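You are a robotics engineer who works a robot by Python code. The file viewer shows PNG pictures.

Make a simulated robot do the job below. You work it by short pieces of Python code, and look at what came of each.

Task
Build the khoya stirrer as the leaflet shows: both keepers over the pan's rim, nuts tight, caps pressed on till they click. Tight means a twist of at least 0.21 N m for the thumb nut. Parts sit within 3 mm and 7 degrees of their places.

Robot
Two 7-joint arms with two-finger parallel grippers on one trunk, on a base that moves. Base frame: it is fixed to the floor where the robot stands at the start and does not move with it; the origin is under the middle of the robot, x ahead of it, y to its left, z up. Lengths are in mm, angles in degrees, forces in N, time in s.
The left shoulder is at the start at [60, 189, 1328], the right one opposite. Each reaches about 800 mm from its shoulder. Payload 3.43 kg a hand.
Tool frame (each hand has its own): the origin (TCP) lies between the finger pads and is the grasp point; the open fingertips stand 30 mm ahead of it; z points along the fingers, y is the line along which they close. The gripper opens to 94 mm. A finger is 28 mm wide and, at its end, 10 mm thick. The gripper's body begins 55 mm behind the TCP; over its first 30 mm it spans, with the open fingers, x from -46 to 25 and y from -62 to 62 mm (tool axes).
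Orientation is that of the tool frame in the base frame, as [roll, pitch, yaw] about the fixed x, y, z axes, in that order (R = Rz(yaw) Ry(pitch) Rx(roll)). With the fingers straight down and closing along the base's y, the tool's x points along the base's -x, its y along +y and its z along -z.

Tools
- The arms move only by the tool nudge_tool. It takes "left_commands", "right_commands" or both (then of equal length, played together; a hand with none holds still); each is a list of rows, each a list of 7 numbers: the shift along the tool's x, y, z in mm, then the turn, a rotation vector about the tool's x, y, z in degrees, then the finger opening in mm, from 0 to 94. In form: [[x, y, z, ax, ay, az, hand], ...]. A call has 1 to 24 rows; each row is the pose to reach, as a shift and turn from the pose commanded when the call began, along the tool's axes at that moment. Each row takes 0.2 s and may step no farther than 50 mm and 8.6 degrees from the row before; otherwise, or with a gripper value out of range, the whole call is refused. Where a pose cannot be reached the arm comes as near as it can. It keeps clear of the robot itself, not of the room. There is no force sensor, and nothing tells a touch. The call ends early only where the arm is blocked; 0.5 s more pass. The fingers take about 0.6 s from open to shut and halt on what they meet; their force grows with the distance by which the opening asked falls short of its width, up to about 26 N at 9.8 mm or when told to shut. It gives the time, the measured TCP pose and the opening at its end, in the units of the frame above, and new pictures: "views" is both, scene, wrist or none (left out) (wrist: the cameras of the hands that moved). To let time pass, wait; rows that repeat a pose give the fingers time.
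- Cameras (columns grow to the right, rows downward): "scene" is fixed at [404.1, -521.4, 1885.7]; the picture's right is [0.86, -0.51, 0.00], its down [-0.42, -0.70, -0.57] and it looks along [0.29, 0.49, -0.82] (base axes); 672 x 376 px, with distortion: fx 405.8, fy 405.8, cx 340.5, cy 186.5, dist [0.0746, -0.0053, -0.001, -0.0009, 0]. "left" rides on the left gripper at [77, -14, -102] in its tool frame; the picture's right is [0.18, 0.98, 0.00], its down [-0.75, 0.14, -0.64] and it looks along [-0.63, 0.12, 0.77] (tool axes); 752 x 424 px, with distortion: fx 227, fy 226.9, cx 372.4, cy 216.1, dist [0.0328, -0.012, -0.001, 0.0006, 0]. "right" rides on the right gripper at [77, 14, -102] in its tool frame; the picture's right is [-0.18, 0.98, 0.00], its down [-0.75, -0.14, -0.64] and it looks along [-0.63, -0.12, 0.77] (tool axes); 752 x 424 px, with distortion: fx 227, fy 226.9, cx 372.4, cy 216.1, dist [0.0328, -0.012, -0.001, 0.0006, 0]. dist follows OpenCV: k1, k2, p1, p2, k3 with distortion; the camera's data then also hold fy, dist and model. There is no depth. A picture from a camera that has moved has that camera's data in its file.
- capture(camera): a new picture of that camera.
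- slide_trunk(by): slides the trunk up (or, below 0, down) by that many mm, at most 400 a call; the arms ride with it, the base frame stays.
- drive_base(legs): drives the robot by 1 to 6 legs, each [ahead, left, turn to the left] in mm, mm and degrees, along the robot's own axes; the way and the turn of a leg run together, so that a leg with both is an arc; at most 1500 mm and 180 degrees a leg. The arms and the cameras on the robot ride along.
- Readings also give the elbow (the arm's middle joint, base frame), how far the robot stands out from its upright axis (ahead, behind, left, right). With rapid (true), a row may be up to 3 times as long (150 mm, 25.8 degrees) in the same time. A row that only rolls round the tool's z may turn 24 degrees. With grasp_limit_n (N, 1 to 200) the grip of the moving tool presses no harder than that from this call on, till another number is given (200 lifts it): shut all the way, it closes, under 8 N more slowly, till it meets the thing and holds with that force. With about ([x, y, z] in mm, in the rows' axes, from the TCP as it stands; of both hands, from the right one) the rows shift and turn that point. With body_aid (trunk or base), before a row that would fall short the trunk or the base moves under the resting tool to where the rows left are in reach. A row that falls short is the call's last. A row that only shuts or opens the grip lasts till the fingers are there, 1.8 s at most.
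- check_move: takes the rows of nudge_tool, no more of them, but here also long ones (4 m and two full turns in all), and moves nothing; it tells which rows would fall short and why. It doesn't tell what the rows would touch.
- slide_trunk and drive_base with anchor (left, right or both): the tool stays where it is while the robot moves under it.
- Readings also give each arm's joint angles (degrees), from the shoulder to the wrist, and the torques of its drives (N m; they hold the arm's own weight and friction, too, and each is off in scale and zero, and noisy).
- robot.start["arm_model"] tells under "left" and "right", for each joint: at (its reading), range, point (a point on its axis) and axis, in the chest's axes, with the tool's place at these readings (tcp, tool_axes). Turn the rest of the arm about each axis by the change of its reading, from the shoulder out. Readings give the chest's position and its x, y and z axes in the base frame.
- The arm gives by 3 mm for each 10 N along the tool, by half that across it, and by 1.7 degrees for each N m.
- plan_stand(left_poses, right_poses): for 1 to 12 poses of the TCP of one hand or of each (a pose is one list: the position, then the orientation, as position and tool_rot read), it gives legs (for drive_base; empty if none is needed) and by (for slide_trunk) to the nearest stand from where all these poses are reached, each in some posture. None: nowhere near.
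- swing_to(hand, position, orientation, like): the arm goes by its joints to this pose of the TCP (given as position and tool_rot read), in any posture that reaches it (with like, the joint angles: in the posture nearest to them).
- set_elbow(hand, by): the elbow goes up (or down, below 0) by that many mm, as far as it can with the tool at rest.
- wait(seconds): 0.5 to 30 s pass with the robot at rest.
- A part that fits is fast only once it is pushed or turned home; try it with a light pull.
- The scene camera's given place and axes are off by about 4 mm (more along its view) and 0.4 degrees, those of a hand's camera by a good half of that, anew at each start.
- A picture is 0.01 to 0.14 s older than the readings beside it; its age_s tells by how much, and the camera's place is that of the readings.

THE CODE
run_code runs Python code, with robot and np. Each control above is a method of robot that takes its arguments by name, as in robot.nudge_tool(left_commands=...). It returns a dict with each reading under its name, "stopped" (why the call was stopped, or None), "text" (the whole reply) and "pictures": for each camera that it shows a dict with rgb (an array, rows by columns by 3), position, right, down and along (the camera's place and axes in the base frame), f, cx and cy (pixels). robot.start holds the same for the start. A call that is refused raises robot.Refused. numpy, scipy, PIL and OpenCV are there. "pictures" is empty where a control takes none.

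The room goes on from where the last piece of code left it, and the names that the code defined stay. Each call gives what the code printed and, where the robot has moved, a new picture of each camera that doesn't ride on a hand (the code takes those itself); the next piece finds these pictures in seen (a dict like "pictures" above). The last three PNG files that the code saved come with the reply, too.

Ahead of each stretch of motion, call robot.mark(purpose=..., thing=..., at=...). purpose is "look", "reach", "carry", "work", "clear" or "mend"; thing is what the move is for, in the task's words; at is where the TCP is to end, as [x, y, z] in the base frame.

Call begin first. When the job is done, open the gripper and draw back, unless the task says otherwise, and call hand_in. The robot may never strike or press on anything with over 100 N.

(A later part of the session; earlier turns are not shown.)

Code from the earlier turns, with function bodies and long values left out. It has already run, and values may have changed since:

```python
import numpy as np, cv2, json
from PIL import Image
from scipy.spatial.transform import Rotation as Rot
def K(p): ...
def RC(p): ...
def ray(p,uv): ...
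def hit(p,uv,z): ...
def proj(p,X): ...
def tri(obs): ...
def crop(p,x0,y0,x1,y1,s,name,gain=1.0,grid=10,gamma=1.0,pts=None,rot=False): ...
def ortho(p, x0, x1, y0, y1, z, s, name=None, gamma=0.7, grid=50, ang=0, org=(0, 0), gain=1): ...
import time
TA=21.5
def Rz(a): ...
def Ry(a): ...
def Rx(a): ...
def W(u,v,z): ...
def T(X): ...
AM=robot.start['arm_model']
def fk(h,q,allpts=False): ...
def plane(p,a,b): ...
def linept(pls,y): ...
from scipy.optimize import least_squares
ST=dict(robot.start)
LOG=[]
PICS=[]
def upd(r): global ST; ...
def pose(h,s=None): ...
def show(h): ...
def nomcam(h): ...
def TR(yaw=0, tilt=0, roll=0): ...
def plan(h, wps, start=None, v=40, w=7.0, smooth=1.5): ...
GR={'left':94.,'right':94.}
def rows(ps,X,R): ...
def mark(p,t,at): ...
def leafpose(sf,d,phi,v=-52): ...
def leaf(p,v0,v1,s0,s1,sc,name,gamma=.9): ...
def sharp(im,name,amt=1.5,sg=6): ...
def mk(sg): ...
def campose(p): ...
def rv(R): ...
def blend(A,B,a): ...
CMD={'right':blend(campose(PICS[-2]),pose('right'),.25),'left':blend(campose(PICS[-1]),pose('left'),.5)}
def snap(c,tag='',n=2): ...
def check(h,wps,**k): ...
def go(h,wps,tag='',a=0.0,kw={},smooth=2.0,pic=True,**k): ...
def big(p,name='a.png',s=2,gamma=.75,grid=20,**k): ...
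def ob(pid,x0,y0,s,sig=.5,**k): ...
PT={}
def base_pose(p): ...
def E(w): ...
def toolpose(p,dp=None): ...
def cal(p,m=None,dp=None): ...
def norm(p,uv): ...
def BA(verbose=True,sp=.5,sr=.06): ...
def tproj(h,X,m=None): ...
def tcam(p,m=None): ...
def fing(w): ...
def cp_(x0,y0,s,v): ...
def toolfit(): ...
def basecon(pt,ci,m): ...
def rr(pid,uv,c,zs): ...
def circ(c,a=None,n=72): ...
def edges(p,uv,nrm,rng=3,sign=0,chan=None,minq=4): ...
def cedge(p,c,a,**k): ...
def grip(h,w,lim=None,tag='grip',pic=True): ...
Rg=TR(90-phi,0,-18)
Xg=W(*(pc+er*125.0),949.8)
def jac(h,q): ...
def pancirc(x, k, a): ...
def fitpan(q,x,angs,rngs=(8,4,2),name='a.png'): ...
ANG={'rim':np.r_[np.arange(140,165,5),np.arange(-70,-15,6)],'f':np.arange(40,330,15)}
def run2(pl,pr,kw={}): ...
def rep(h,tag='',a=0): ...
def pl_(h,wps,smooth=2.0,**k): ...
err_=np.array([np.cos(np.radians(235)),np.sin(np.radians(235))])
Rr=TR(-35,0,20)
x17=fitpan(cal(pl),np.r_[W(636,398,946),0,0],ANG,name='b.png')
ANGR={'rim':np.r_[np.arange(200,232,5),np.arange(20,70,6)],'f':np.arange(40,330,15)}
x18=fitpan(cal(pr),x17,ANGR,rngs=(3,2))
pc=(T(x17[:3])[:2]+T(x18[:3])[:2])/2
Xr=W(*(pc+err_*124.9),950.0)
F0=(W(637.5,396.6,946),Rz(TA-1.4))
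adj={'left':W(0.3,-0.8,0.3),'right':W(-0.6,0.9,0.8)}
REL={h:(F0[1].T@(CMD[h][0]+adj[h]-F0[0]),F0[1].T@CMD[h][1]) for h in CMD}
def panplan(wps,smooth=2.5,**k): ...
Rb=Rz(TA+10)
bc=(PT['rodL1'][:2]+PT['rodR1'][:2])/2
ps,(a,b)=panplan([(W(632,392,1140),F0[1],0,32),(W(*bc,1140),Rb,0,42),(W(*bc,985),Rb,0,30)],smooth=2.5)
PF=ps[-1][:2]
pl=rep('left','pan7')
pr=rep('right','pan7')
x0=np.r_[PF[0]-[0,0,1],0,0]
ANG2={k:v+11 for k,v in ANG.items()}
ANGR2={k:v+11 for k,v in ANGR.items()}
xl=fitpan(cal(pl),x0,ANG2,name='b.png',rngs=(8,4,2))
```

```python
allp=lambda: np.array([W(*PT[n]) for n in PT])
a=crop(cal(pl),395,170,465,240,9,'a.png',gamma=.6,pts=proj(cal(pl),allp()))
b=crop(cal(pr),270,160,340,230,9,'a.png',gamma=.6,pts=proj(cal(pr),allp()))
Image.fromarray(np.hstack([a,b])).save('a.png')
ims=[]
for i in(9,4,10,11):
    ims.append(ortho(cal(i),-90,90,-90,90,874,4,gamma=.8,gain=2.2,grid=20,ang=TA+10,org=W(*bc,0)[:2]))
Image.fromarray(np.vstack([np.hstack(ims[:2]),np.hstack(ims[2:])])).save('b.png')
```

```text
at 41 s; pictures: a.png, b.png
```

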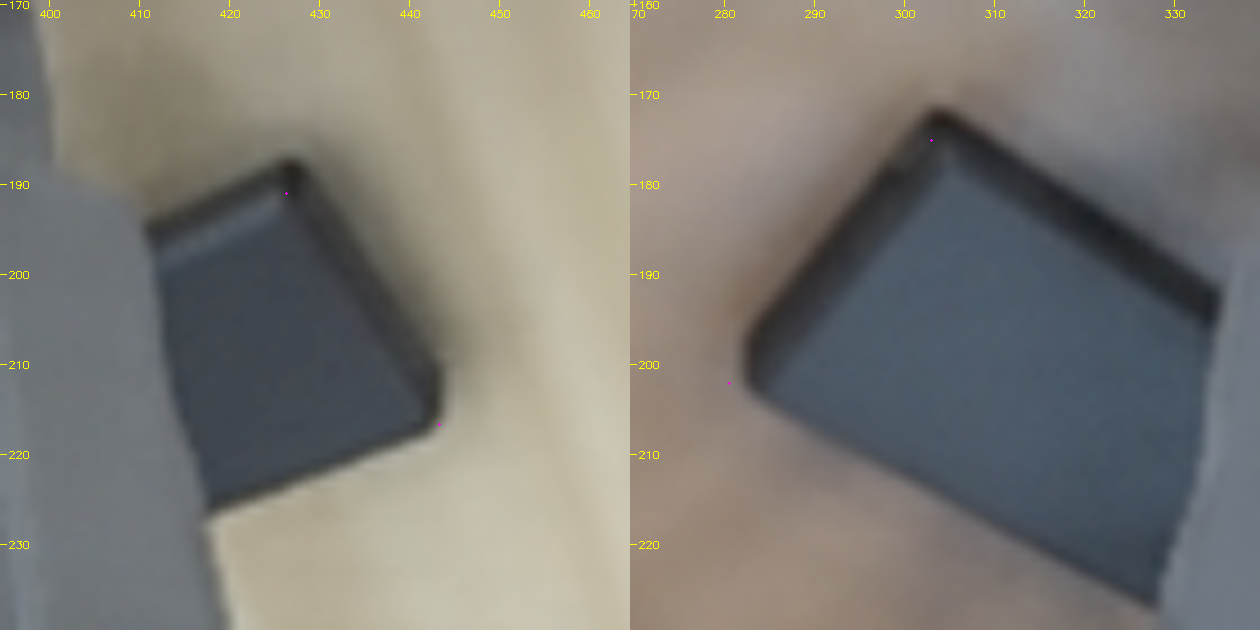

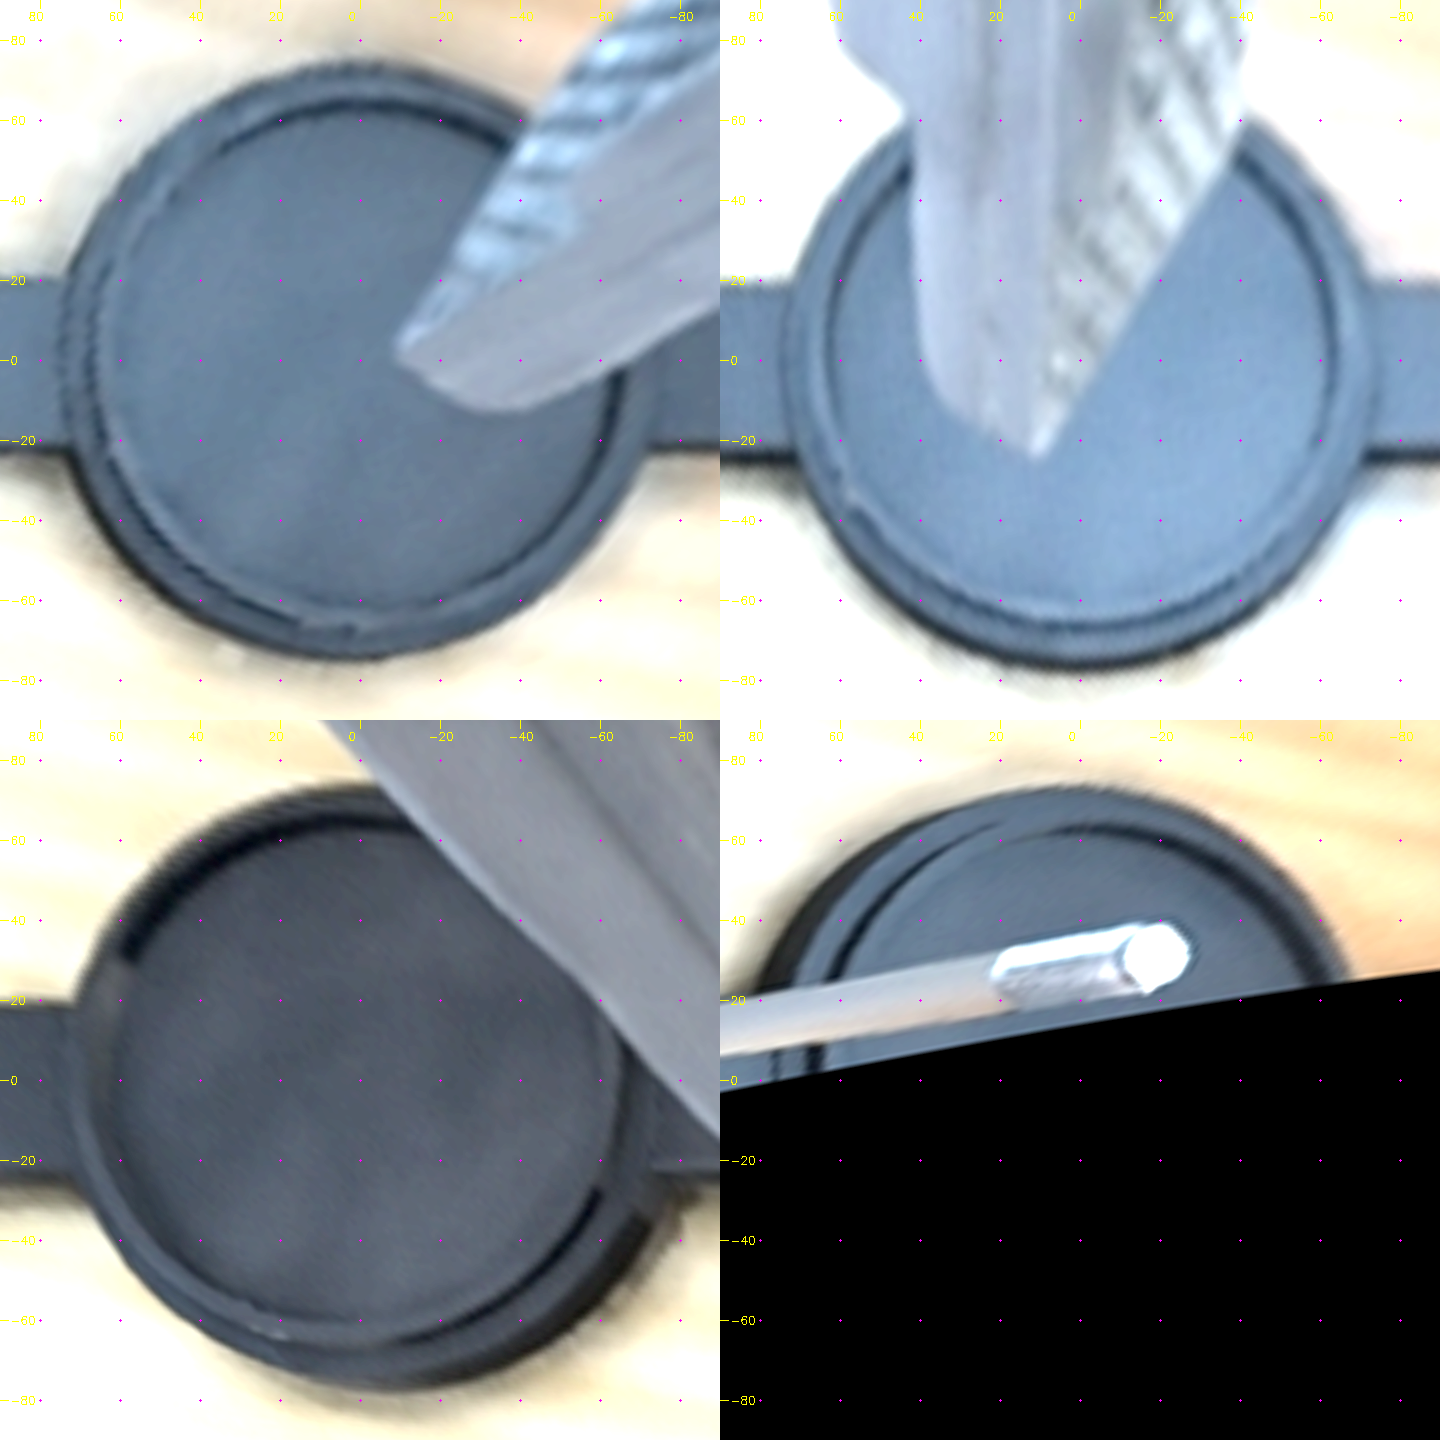

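```python
tgt=bc+[1.7,0.3]
ps,(a,b)=panplan([(W(*tgt,964),Rb,0,10),(W(*tgt,952),Rb,0,4)],smooth=2);run2(a,b);PF=ps[-1][:2];time.sleep(.8)
pl=rep('left','pan8');pr=rep('right','pan8')
xl=fitpan(cal(pl),np.r_[W(*bc,952),0,0],ANG2,name='b.png',rngs=(8,4,2));xr=fitpan(cal(pr),xl,ANGR2)
```

```text
#26 left pan8 cmdT [473.8  17.4 958.1] read-cmd [-2.4 -1.1  3.7] cam-cmd [-2.1 -0.4  3.7] rot [-0.01 -0.46 -0.33] grip 5.7 
   q [-35.6, 14.4, 87.7, 65.3, 50.8, -7.6, 56.7] tq [0.05, -9.14, -6.64, -0.83, 0.12, -0.17, 0.2] t 43.8
#27 right pan8 cmdT [ 522.2 -169.7  956.8] read-cmd [-2.  -2.1  4.5] cam-cmd [-1.6 -1.2  5.6] rot [-0.85  0.04  0.69] grip 3.7 
   q [4.0, 61.9, 13.2, 90.4, 53.0, 24.3, -53.3] tq [1.51, -12.82, -7.61, -2.73, 0.63, -0.28, 0.48] t 43.8
pan [571.31 -57.56 954.62] tilt [ 0.32 -0.22] res 0.32 32 low 877.2
pan [572.59 -58.78 953.59] tilt [ 1.7  -1.21] res 0.6 29 low 874.5
at 44 s; pictures: scene, b.png, a.png
```

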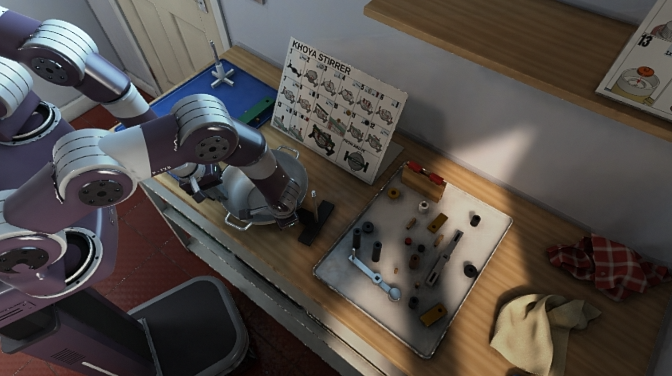

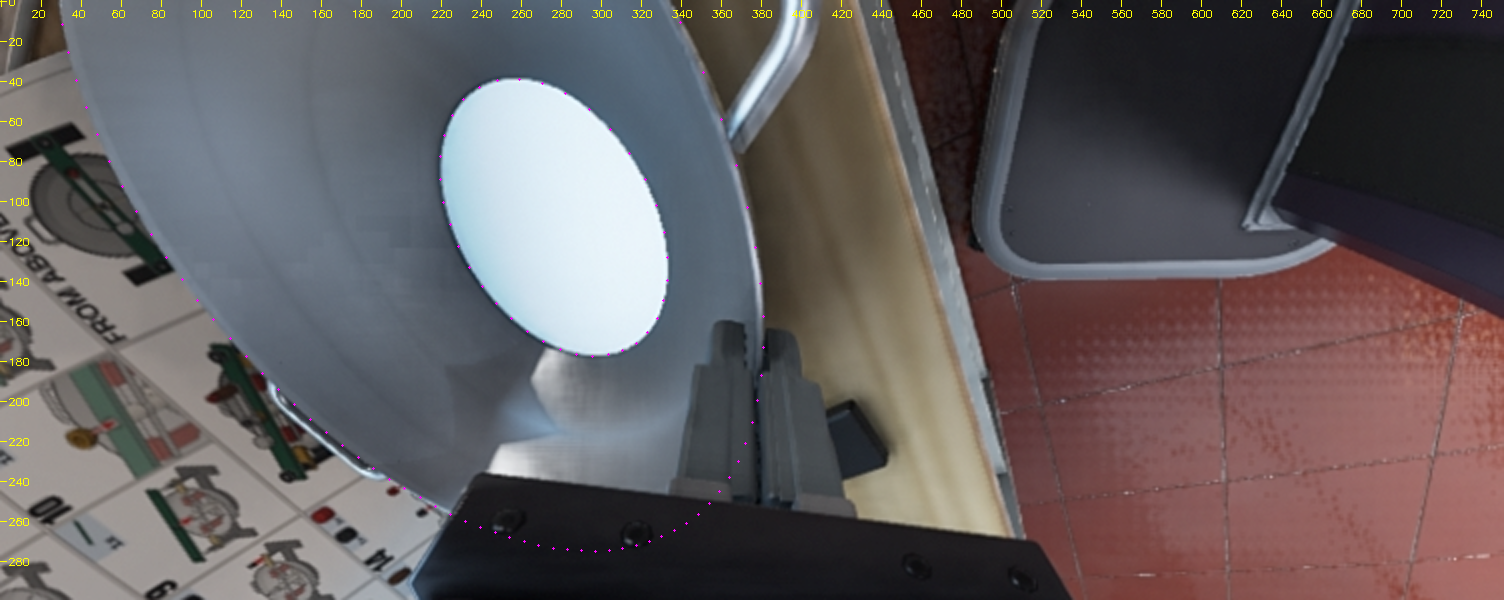

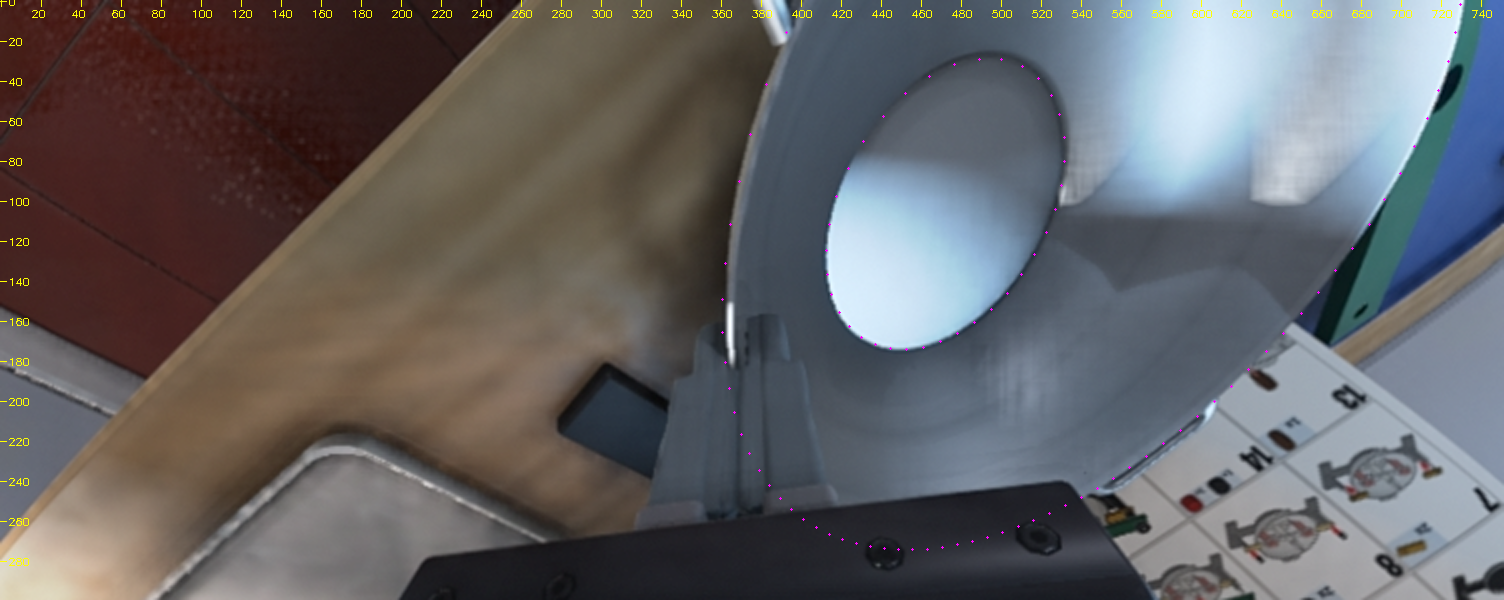

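```python
XL,RL=CMD['left'];XR,RR=CMD['right'];up=np.array([0,0,3.])
wl=[(XL+up,RL,26,1.5),(XL+up-60*RL[:,2],RL,34,25),(W(470,70,1120),TR(35,3,-10),50),(W(620,300,1140),TR(10,12,0),60),(W(745,435,1130),TR(5,15,0),60)]
wr=[(XR+up,RR,26,1.5),(XR+up-60*RR[:,2],RR,34,25),(W(495,-200,1110),TR(-5,0,8),70),(W(480,-230,1150),TR(35),94)]
a,b=pl_('left',wl),pl_('right',wr);print(len(a),len(b))
print(robot.check_move(left_commands=rows(a,*CMD['left']),right_commands=rows((b+[b[-1]]*24)[:len(a)],*CMD['right']))['text'])
mark('clear','pan',wr[-1][0])
run2(a,b);time.sleep(.8)
pl=rep('left','rot1',a=.5);pr=rep('right','rot1',a=.5)
big(pl,'a.png',gamma=.9);q=cal(pr);big(q,'b.png',pts=proj(q,np.r_[allp(),circ([*bc,954.5,124.7]),circ([*bc,877.5,58.7],n=24)]))
```

```text
21 16
left hand would fall short: row 16, 17, 18, 19, 20, 21 (row 16: joint 5 at its end (1 is at the shoulder); short by 32.0 mm and 2.0 degrees; another posture of the arm reaches the last pose; with body_aid the robot looks for a place from which the rows are in reach)
#28 left rot1 cmdT [ 745.  435. 1130.] read-cmd [-124.2 -139.5    8.3] cam-cmd [-124.1 -138.5    9.2] rot [-0.9   2.65  5.72] grip 60.3 
   q [21.1, 35.4, -10.6, 137.0, 163.5, -6.5, -152.5] tq [0.1, -10.83, -7.07, -1.81, 0.01, 0.11, -0.1] t 48.6
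#29 right rot1 cmdT [ 480. -230. 1150.] read-cmd [ 0.   0.1 -0.2] cam-cmd [0.4 0.1 1. ] rot [ 0.05  0.02 -0.04] grip 93.1 
   q [4.6, 34.1, 2.8, 109.9, 0.1, 33.2, -61.3] tq [-0.01, -11.54, -7.55, -3.18, 0.0, 0.04, 0.02] t 48.6
at 49 s; pictures: scene, a.png, b.png
```

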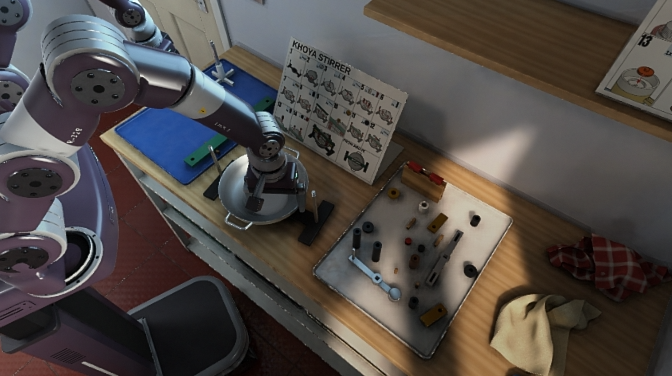

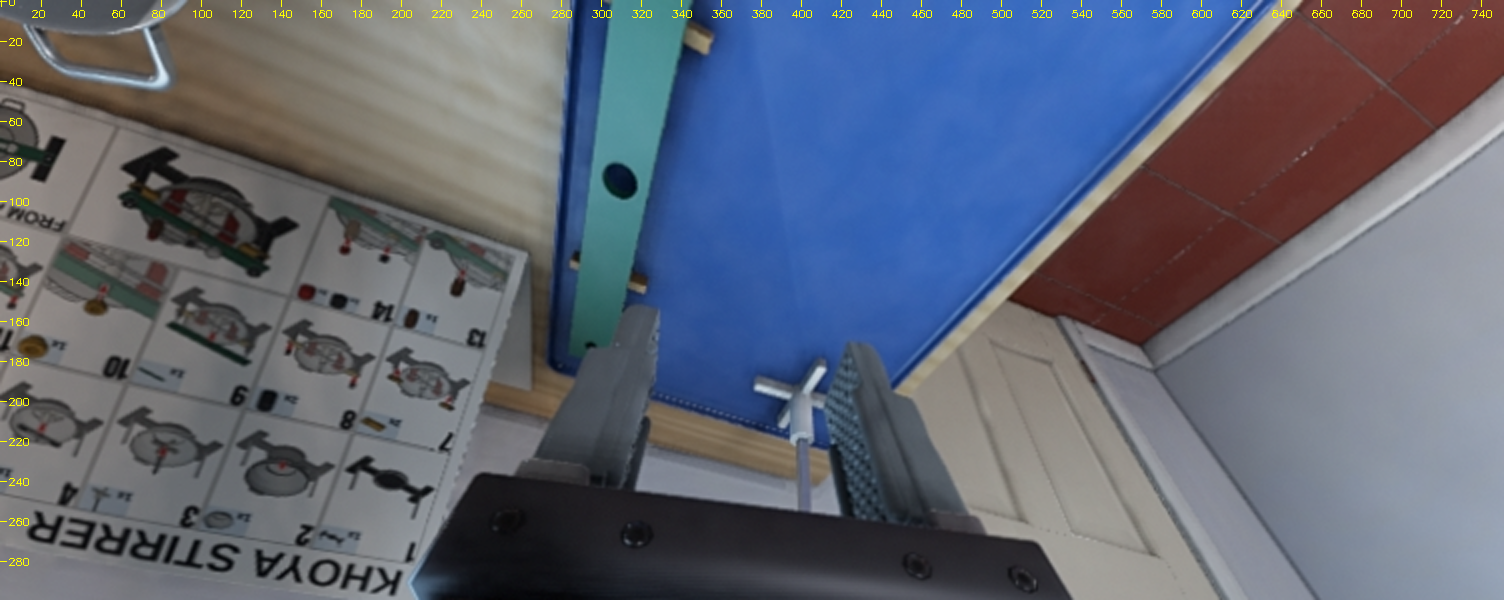

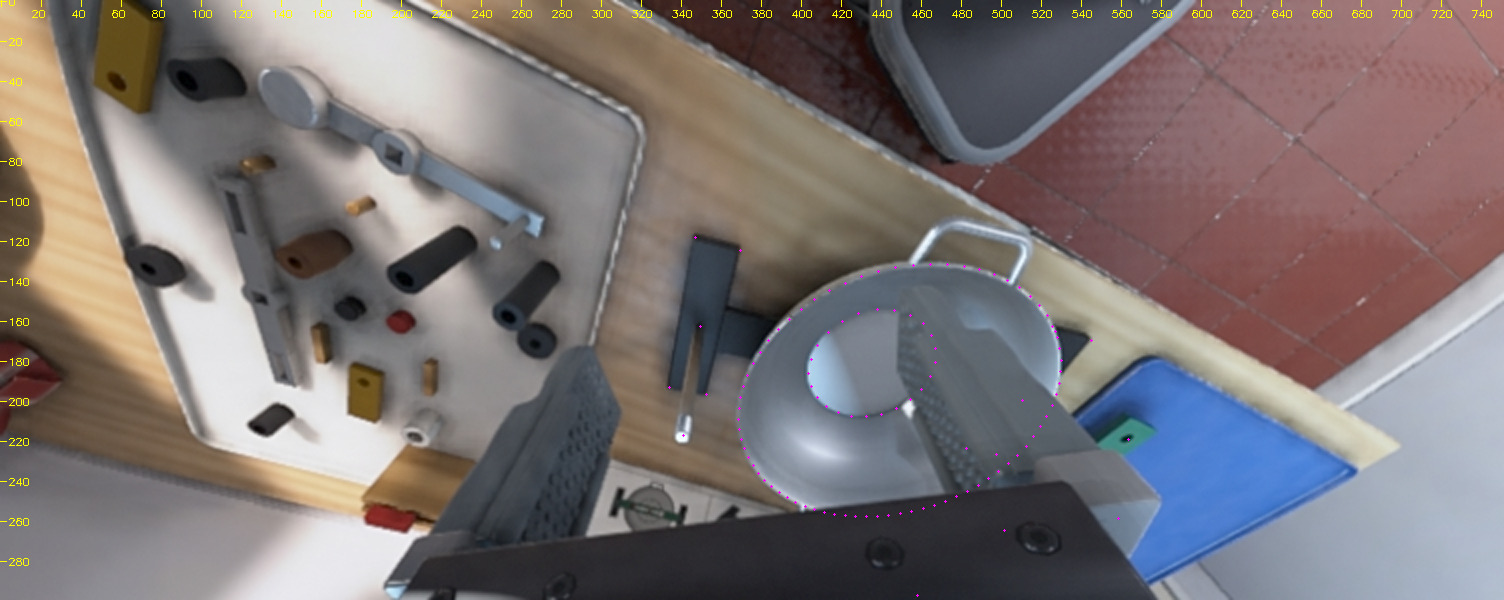

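```python
print(LOG[-1]['text'])
def ik(h,X,R,q0,w=1e-3):
    C=np.array(ST['chest axes']).T;cp=np.array(ST['chest position']);rg=np.array(AM[h]['range'])
    def f(q):
        x,r=fk(h,q);return np.r_[C@x+cp-X,3*rv(C@r@R.T),w*(q-q0)]
    s=least_squares(f,np.clip(q0,rg[:,0]+1,rg[:,1]-1),bounds=(rg[:,0]+.5,rg[:,1]-.5));return s.x.round(1),np.linalg.norm(s.fun[:6]).round(2)
for X,R in[(W(745,435,1130),TR(5,15)),(W(857,440,1010),TR(5,15)),(W(571,-58,1150),TR(10,15)),(W(571,-58,1020),TR(10,15))]:
    print(ik('left',X,R,np.array([30,50,0,90,0,20,-20.])))
crop(PICS[28],365,165,435,260,11,'a.png')
crop(PICS[29],320,95,560,270,6,'b.png',gamma=.7)
```

```text
time: 48.6
left_position: [469.3, 502.5, 1138.3]
left_tool_rot: [-179.5, 12.1, -147.7]
left_grip_width: 60.3
left_joint angles: [21.1, 35.4, -10.6, 137.0, 163.5, -6.5, -152.5]
left_joint torques: [0.1, -10.83, -7.07, -1.81, 0.01, 0.11, -0.1]
left_elbow: [317.4, 439.9, 1587.3]
left hand out of reach, approached as far as the arm can: row 16 (row 16: joint 5 at its end (1 is at the shoulder); short by 29.0 mm and 2.0 degrees)
right_position: [530.9, -38.0, 1149.8]
right_tool_rot: [179.9, 0.0, -123.5]
right_grip_width: 93.1
right_joint angles: [4.6, 34.1, 2.8, 109.9, 0.1, 33.2, -61.3]
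right_joint torques: [-0.01, -11.54, -7.55, -3.18, 0.0, 0.04, 0.02]
right_elbow: [355.1, -23.6, 1565.5]
left joints allow a turn about the tool's z of: [20.0, -320.0]
right joints allow a turn about the tool's z of: [230.0, -110.0]
trunk travel left (down, up): [-899.0, 91.0]
robot x, y, heading: [79.4, 179.7, 0.1]
stands out: [510.0, 248.0, 369.0, 301.0]
chest position: [84.0, 182.1, 1326.4]
chest axes: [[1.0, -0.0019, -0.0017], [0.0019, 1.0, -0.0003], [0.0017, 0.0003, 1.0]]
(array([ 39.6,  45.5,   1.1,  95.9,   8.6,  23.1, -20.5]), np.float64(0.0))
(array([ 36.5,  83.2,  -6.9,  52.2,   4.3,  36.8, -13. ]), np.float64(0.0))
(array([-33.7,  40.2,   4.9,  95.5, -24. ,  35.4,  84.5]), np.float64(0.0))
(array([-33.6,  48.1,  26.7,  77.2, -33.4,  25.3,  95.3]), np.float64(0.0))
at 49 s; pictures: a.png, b.png
```

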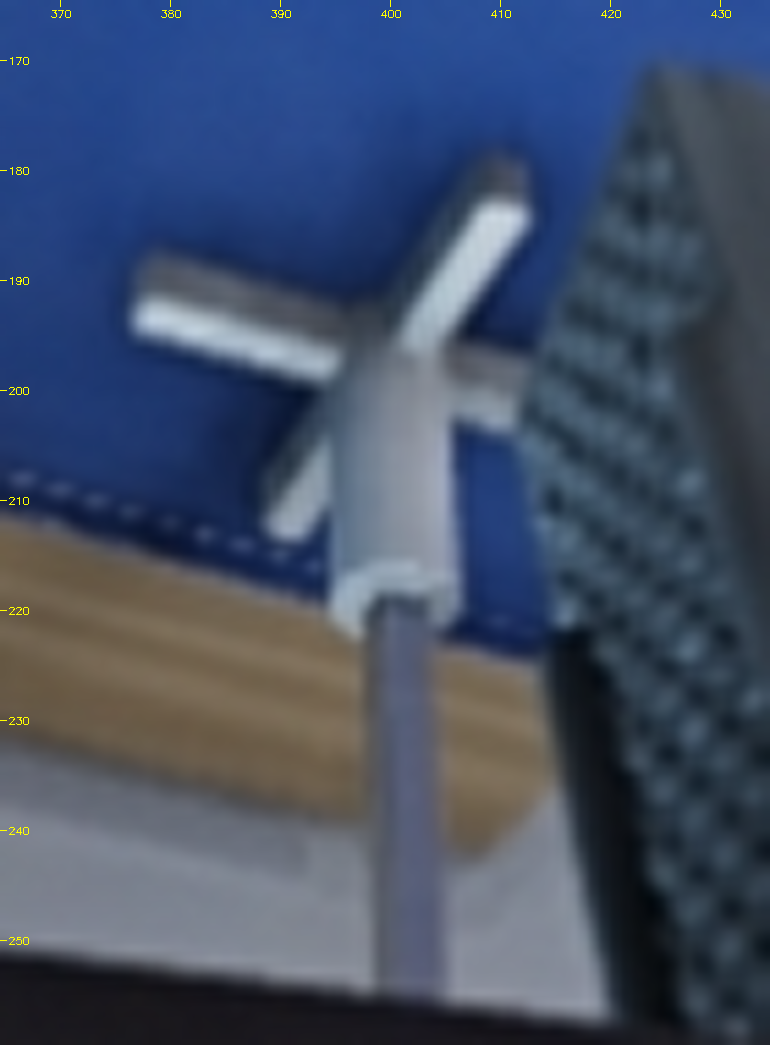

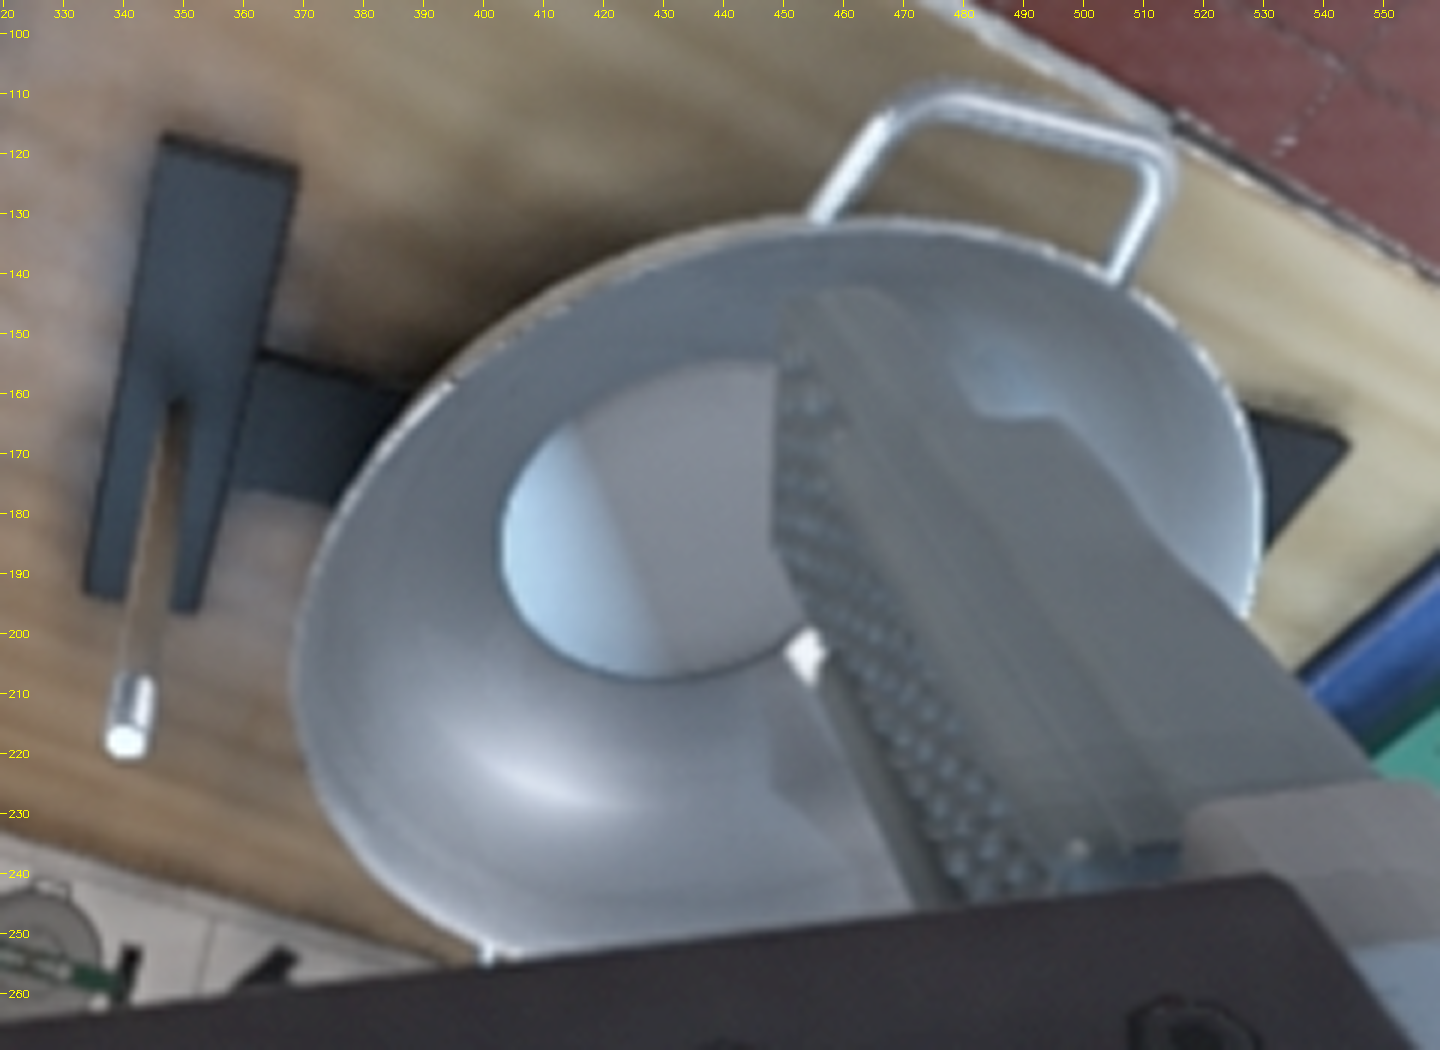

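```python
PICS[28]['nocmd']=True
q=cal(29);h=np.array([T(hit(q,cp_(320,95,6,v),943.5)) for v in[(822,215),(1118,283),(960,104),(1120,148)]]);print(h)
m=(h[0]+h[1])/2;print('pan yaw',np.degrees(np.arctan2(bc[1]-m[1],bc[0]-m[0])),np.degrees(np.arctan2(h[3,1]-h[2,1],h[3,0]-h[2,0]))-90)
q=cal(28)
for z in(878,882):
    h=np.array([T(hit(q,cp_(365,165,11,v),z)) for v in[(135,317),(506,203),(284,540),(500,412)]]);print(h,np.degrees(np.arctan2(h[2,1]-h[1,1],h[2,0]-h[1,0])),np.degrees(np.arctan2(h[3,1]-h[0,1],h[3,0]-h[0,0]))-90)
def eul(R): return [float(a) for a in Rot.from_matrix(R).as_euler('xyz',degrees=True)]
X,R=W(790,432,1125),TR(5,15)
qq,e=ik('left',X,R,np.array([30,50,0,90,0,20,-20.]));print(qq,e)
mark('reach','rotor',W(857,440,1008))
r=upd(robot.swing_to(hand='left',position=X.tolist(),orientation=eul(R),like=qq.tolist()));print(r['text'])
CMD['left']=(X,R);GR['left']=60.;time.sleep(.8)
pl=rep('left','rot2',a=.3);big(pl,'a.png',gamma=.9)
```

```text
[[ 463.26 -115.93  943.5 ]
 [ 448.53  -45.3   943.5 ]
 [ 433.15 -104.28  943.5 ]
 [ 426.34  -67.27  943.5 ]]
pan yaw 11.114547888886756 10.42929060222599
[[863.45 386.22 878.  ]
 [807.03 438.38 878.  ]
 [915.44 442.62 878.  ]
 [859.07 465.42 878.  ]] 2.2385338112140323 3.1700604752263786
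[[859.55 384.8  882.  ]
 [803.78 436.36 882.  ]
 [910.94 440.55 882.  ]
 [855.22 463.09 882.  ]] 2.2385338112140247 3.1700604752264923
[ 37.7  53.5  -2.   84.4   5.8  29.6 -15.7] 0.0
time: 52.5
left_position: [577.2, 691.7, 1124.8]
left_tool_rot: [-180.0, 15.1, -153.4]
left_grip_width: 60.3
left_joint angles: [37.6, 59.1, -14.1, 91.2, 5.9, 28.9, -15.7]
left_joint torques: [0.16, -16.17, -10.33, -3.29, 0.03, -0.29, -0.13]
left_elbow: [357.6, 534.4, 1497.0]
right_position: [530.6, -37.1, 1150.7]
right_tool_rot: [179.9, 0.0, -123.5]
right_grip_width: 93.1
right_joint angles: [4.6, 34.1, 2.9, 110.0, 0.1, 33.1, -61.3]
right_joint torques: [-0.22, -11.34, -7.69, -3.1, 0.03, 0.03, 0.03]
right_elbow: [350.1, -23.6, 1562.2]
trunk travel left (down, up): [-899.0, 91.0]
robot x, y, heading: [79.4, 179.7, 0.1]
stands out: [531.0, 248.0, 557.0, 301.0]
chest position: [85.3, 184.0, 1326.1]
chest axes: [[1.0, -0.0018, -0.002], [0.0018, 1.0, -0.0009], [0.002, 0.0009, 1.0]]
#30 left rot2 cmdT [ 790.  432. 1125.] read-cmd [ 0.5  0.  -0.2] cam-cmd [1.  1.  0.5] rot [ 0.03 -0.14  0.1 ] grip 60.3 
   q [37.6, 59.1, -14.1, 91.2, 5.9, 28.9, -15.7] tq [0.16, -16.17, -10.33, -3.29, 0.03, -0.29, -0.13] t 52.5
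at 53 s; pictures: scene, a.png
```

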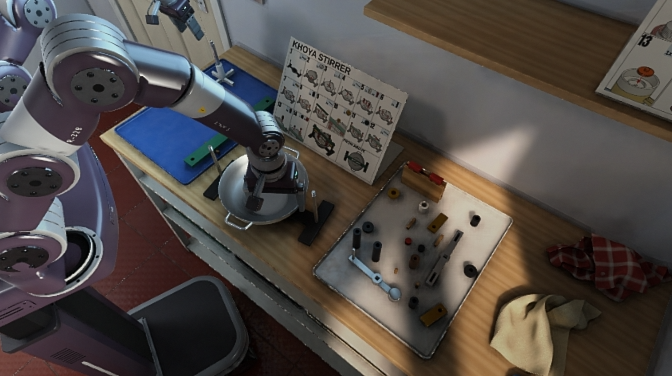

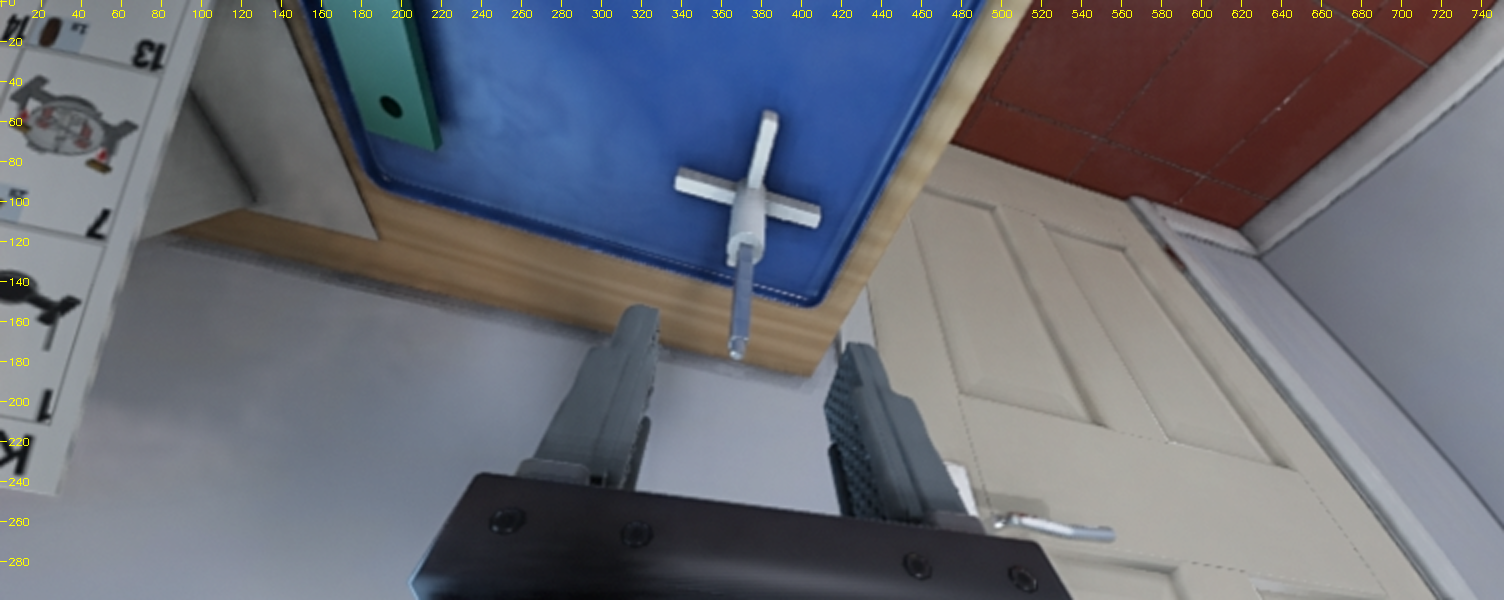

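```python
crop(cal(30),325,45,425,190,8,'a.png')
crop(cal(21),570,190,752,300,8,'b.png')
crop(cal(18),540,150,700,250,8,'c.png')
```

```text
at 53 s; pictures: a.png, b.png, c.png
```

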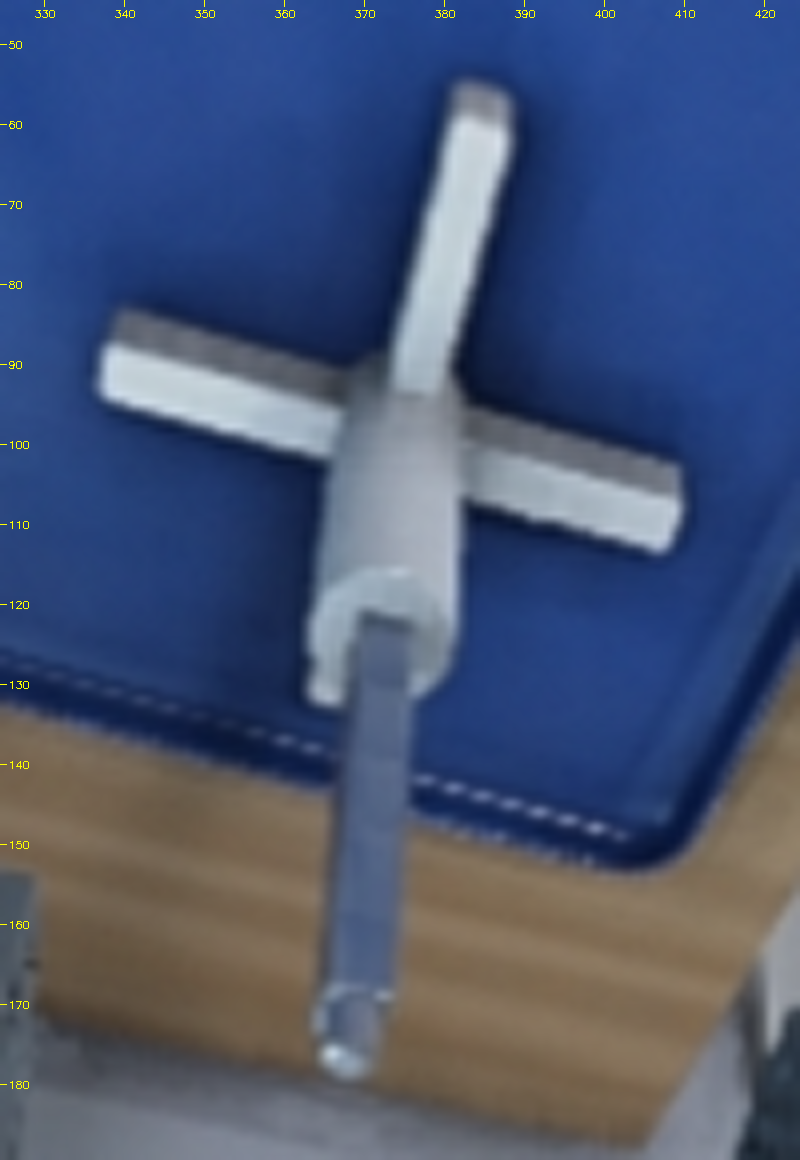

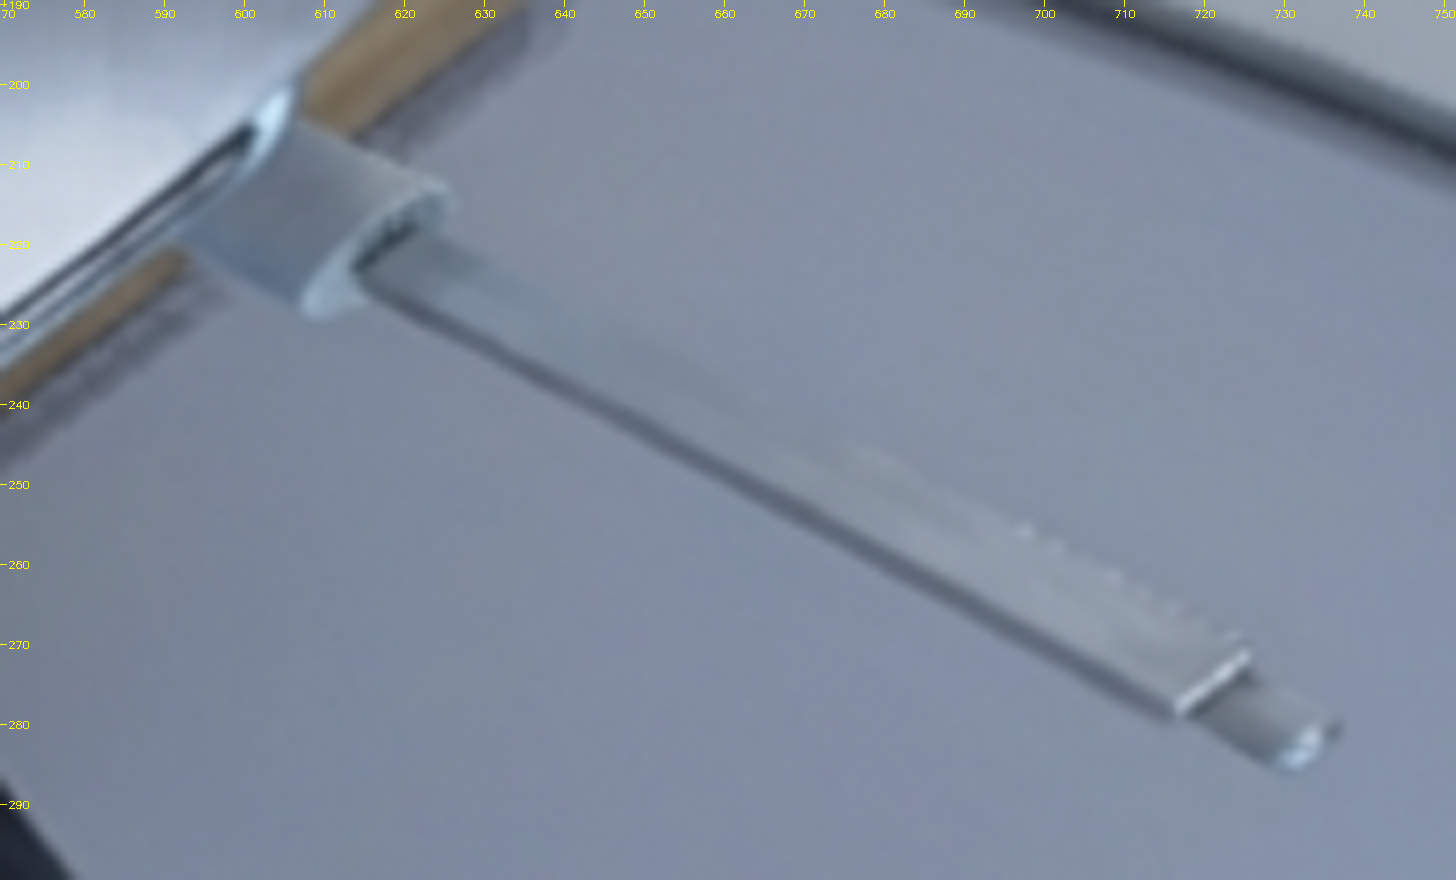

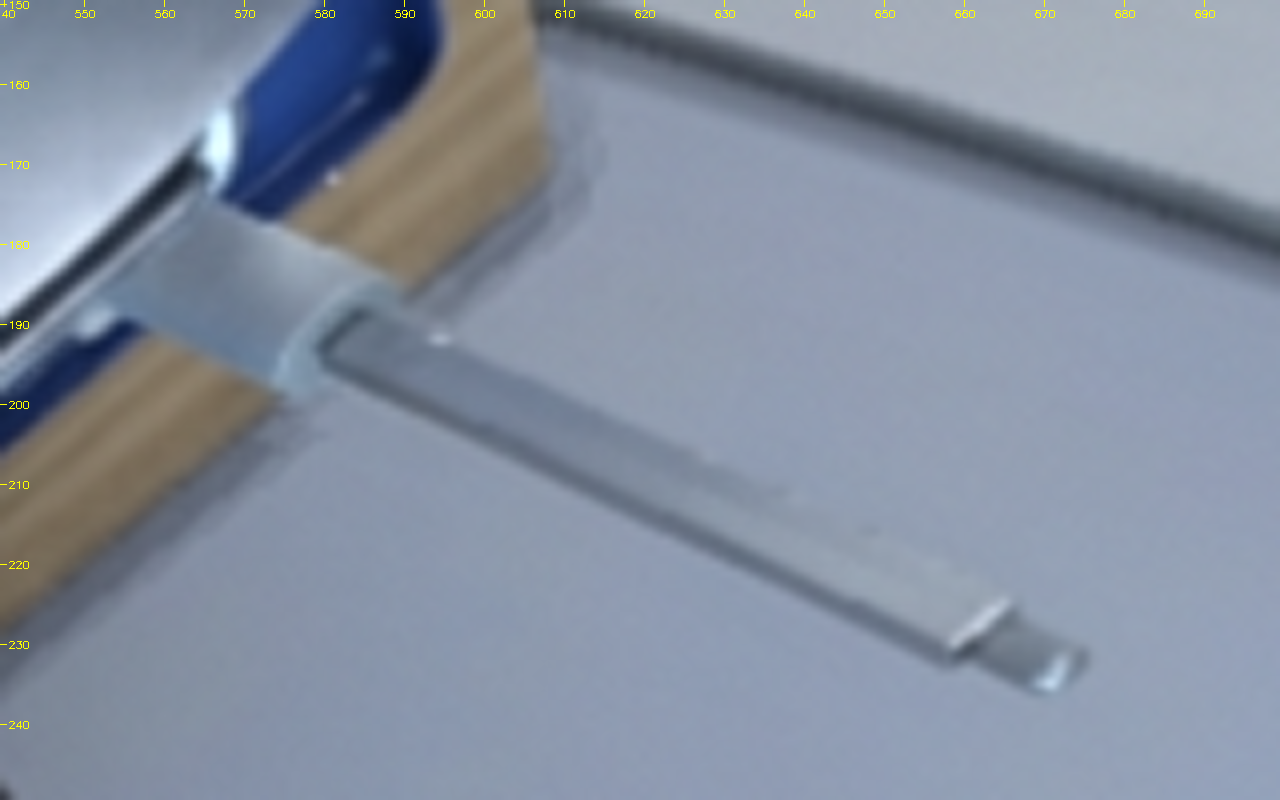

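```python
ob(30,325,45,8,shaft1=(345,1055),hub1=(383,637),crN=(479,122),crR=(102,372),crL=(676,527))
ob(21,570,190,8,.7,shaft1=(1312,746),hub1=(378,250));PICS[21]['nocmd']=True
ob(18,540,150,8,.7,shaft1=(1063,672),hub1=(338,337),)
ob(28,365,165,11,hub1=(396,603),crN=(505,203),crR=(135,316))
ob(12,130,130,7,hub1=(622,650))
ob(18,0,0,2,.7,brN=(554,354),brM=(777,481));ob(21,0,0,2,.7,brN=(496,437));ob(28,0,0,2,.7,brM=(620,181));ob(30,0,0,2,.7,brF=(391,106))
ob(29,320,95,6,rodR1=(126,740),rodR0=(177,408),RNO=(161,141),RNI=(300,173),RFO=(83,594),RFI=(198,613),LNO=(1352,446))
ob(29,0,0,2,.8,brN=(1128,438))
BA(['shaft1','hub1','crN','crR','rodL1','rodR1','brN','brM','brF'])
q=cal(30);z=PT['crN'][2]
h=np.array([T(hit(q,cp_(325,45,8,v),z)) for v in[(479,122),(102,372),(676,527)]]);print(h,np.degrees(np.arctan2(h[2,1]-h[1,1],h[2,0]-h[1,0]))-90,(h[1]+h[2])/2)
def axisz(q,uv,c):
    d=T(ray(q,uv)[0]);o=T(q['position']);t=((c[:2]-o[:2])@d[:2])/(d[:2]@d[:2]);return o+t*d
print('square top',axisz(cal(21),cp_(570,190,8,(1213,681)),PT['shaft1']-[4,0,0]),'foot',axisz(q,cp_(325,45,8,(484,82)),h[0]))
print('shaft width',[np.linalg.norm(hit(q,cp_(325,45,8,a),z)-hit(q,cp_(325,45,8,b),z)) for a,b,z in[((358,612),(410,622),PT['hub1'][2]),((320,985),(397,995),1020),((308,640),(459,640),PT['hub1'][2])]])
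```

```text
rms 0.72 bad {(9, 'RNI'): [-3.0, 0.2]} {('x', 0): np.float64(3.1)}
left [ 2.41 -1.4  -3.66 -0.1   0.1  -0.03] +- [0.59 0.25 1.06 0.07 0.05 0.05]
right [-2.83 -1.2   3.7  -0.15  0.04  0.01] +- [0.58 0.23 1.03 0.09 0.06 0.05]
scene [ 1.7  -3.6   3.7  -0.31 -0.19  0.18] +- [2.61 1.93 3.   0.13 0.12 0.11]
brF [860.75 215.7  891.91] +- [0.83 0.62 1.21]
brM [695.85 218.22 891.84] +- [0.74 0.44 1.2 ]
brN [531.06 220.66 891.83] +- [0.66 0.41 1.19]
crN [807.13 439.47 877.79] +- [1.55 0.88 3.01]
crR [862.17 387.35 878.44] +- [2.09 0.77 3.19]
hub1 [860.21 441.22 935.08] +- [1.31 0.57 1.3 ]
rodL1 [ 543.42  104.22 1025.41] +- [0.66 0.4  1.17]
rodR1 [ 601.38 -220.43 1025.45] +- [0.85 0.54 1.18]
shaft1 [ 859.38  440.84 1030.99] +- [1.21 0.52 1.13]
[[807.05 439.59 877.79]
 [862.22 387.59 877.79]
 [859.12 495.05 877.79]] 1.6552381435243433 [860.67 441.32 877.79]
square top [ 855.33  441.   1021.94] foot [806.91 440.1  862.88]
shaft width [np.float64(8.587692177660454), np.float64(10.631916461413988), np.float64(24.8415599337693)]
at 53 s; pictures: none, as the robot has not moved
```

```python
def chk(**k):
    t=robot.check_move(**k)['text']
    if 'every row is in reach' not in t: raise RuntimeError(t)
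def runp(h,ps,kw={}):
    st=int(np.ceil(len(ps)/24));chk(**{h+'_commands':rows(ps[::-1][::st][::-1],*CMD[h])})
    nch=st;sz=int(np.ceil(len(ps)/nch))
    for i in range(0,len(ps),sz):
        ch=ps[i:i+sz];r=upd(robot.nudge_tool(**{h+'_commands':rows(ch,*CMD[h])},**kw));CMD[h]=ch[-1][:2];GR[h]=ch[-1][2]
        if r.get('stopped') or 'out of reach' in r['text']:
            print(r['text']);CMD[h]=pose(h);raise RuntimeError('stopped')
    return r
def go(h,wps,tag='',a=0.0,kw={},smooth=2.0,pic=True,**k):
    r=runp(h,pl_(h,wps,smooth=smooth,**k),kw)
    if not pic: return r
    time.sleep(.8);return rep(h,tag,a)
Rs=TR(1.7,15);Xs=W(860.0,441.1,1002)
d=toolpose(PICS[30])[0]-CMD['left'][0];print(T(d))
mark('reach','rotor',Xs)
p=go('left',[(Xs-55*Rs[:,2],Rs,44),(Xs,Rs,30,20)],'rot3')
q=cal(p);big(q,'a.png',gamma=.9,pts=proj(q,[W(860,441.1,z) for z in range(870,1035,10)]))
```

```text
[ 0.2   0.09 -0.14]
#31 left rot3 cmdT [ 860.   441.1 1002. ] read-cmd [ 0.  -0.5 -0.1] cam-cmd [ 0.9  0.1 -0.3] rot [ 0.04  0.16 -0.2 ] grip 30.2 
   q [36.9, 88.9, -14.4, 52.9, 5.7, 38.1, -17.8] tq [0.19, -19.16, -11.61, -3.69, 0.14, -0.39, -0.17] t 54.9
at 55 s; pictures: scene, a.png
```

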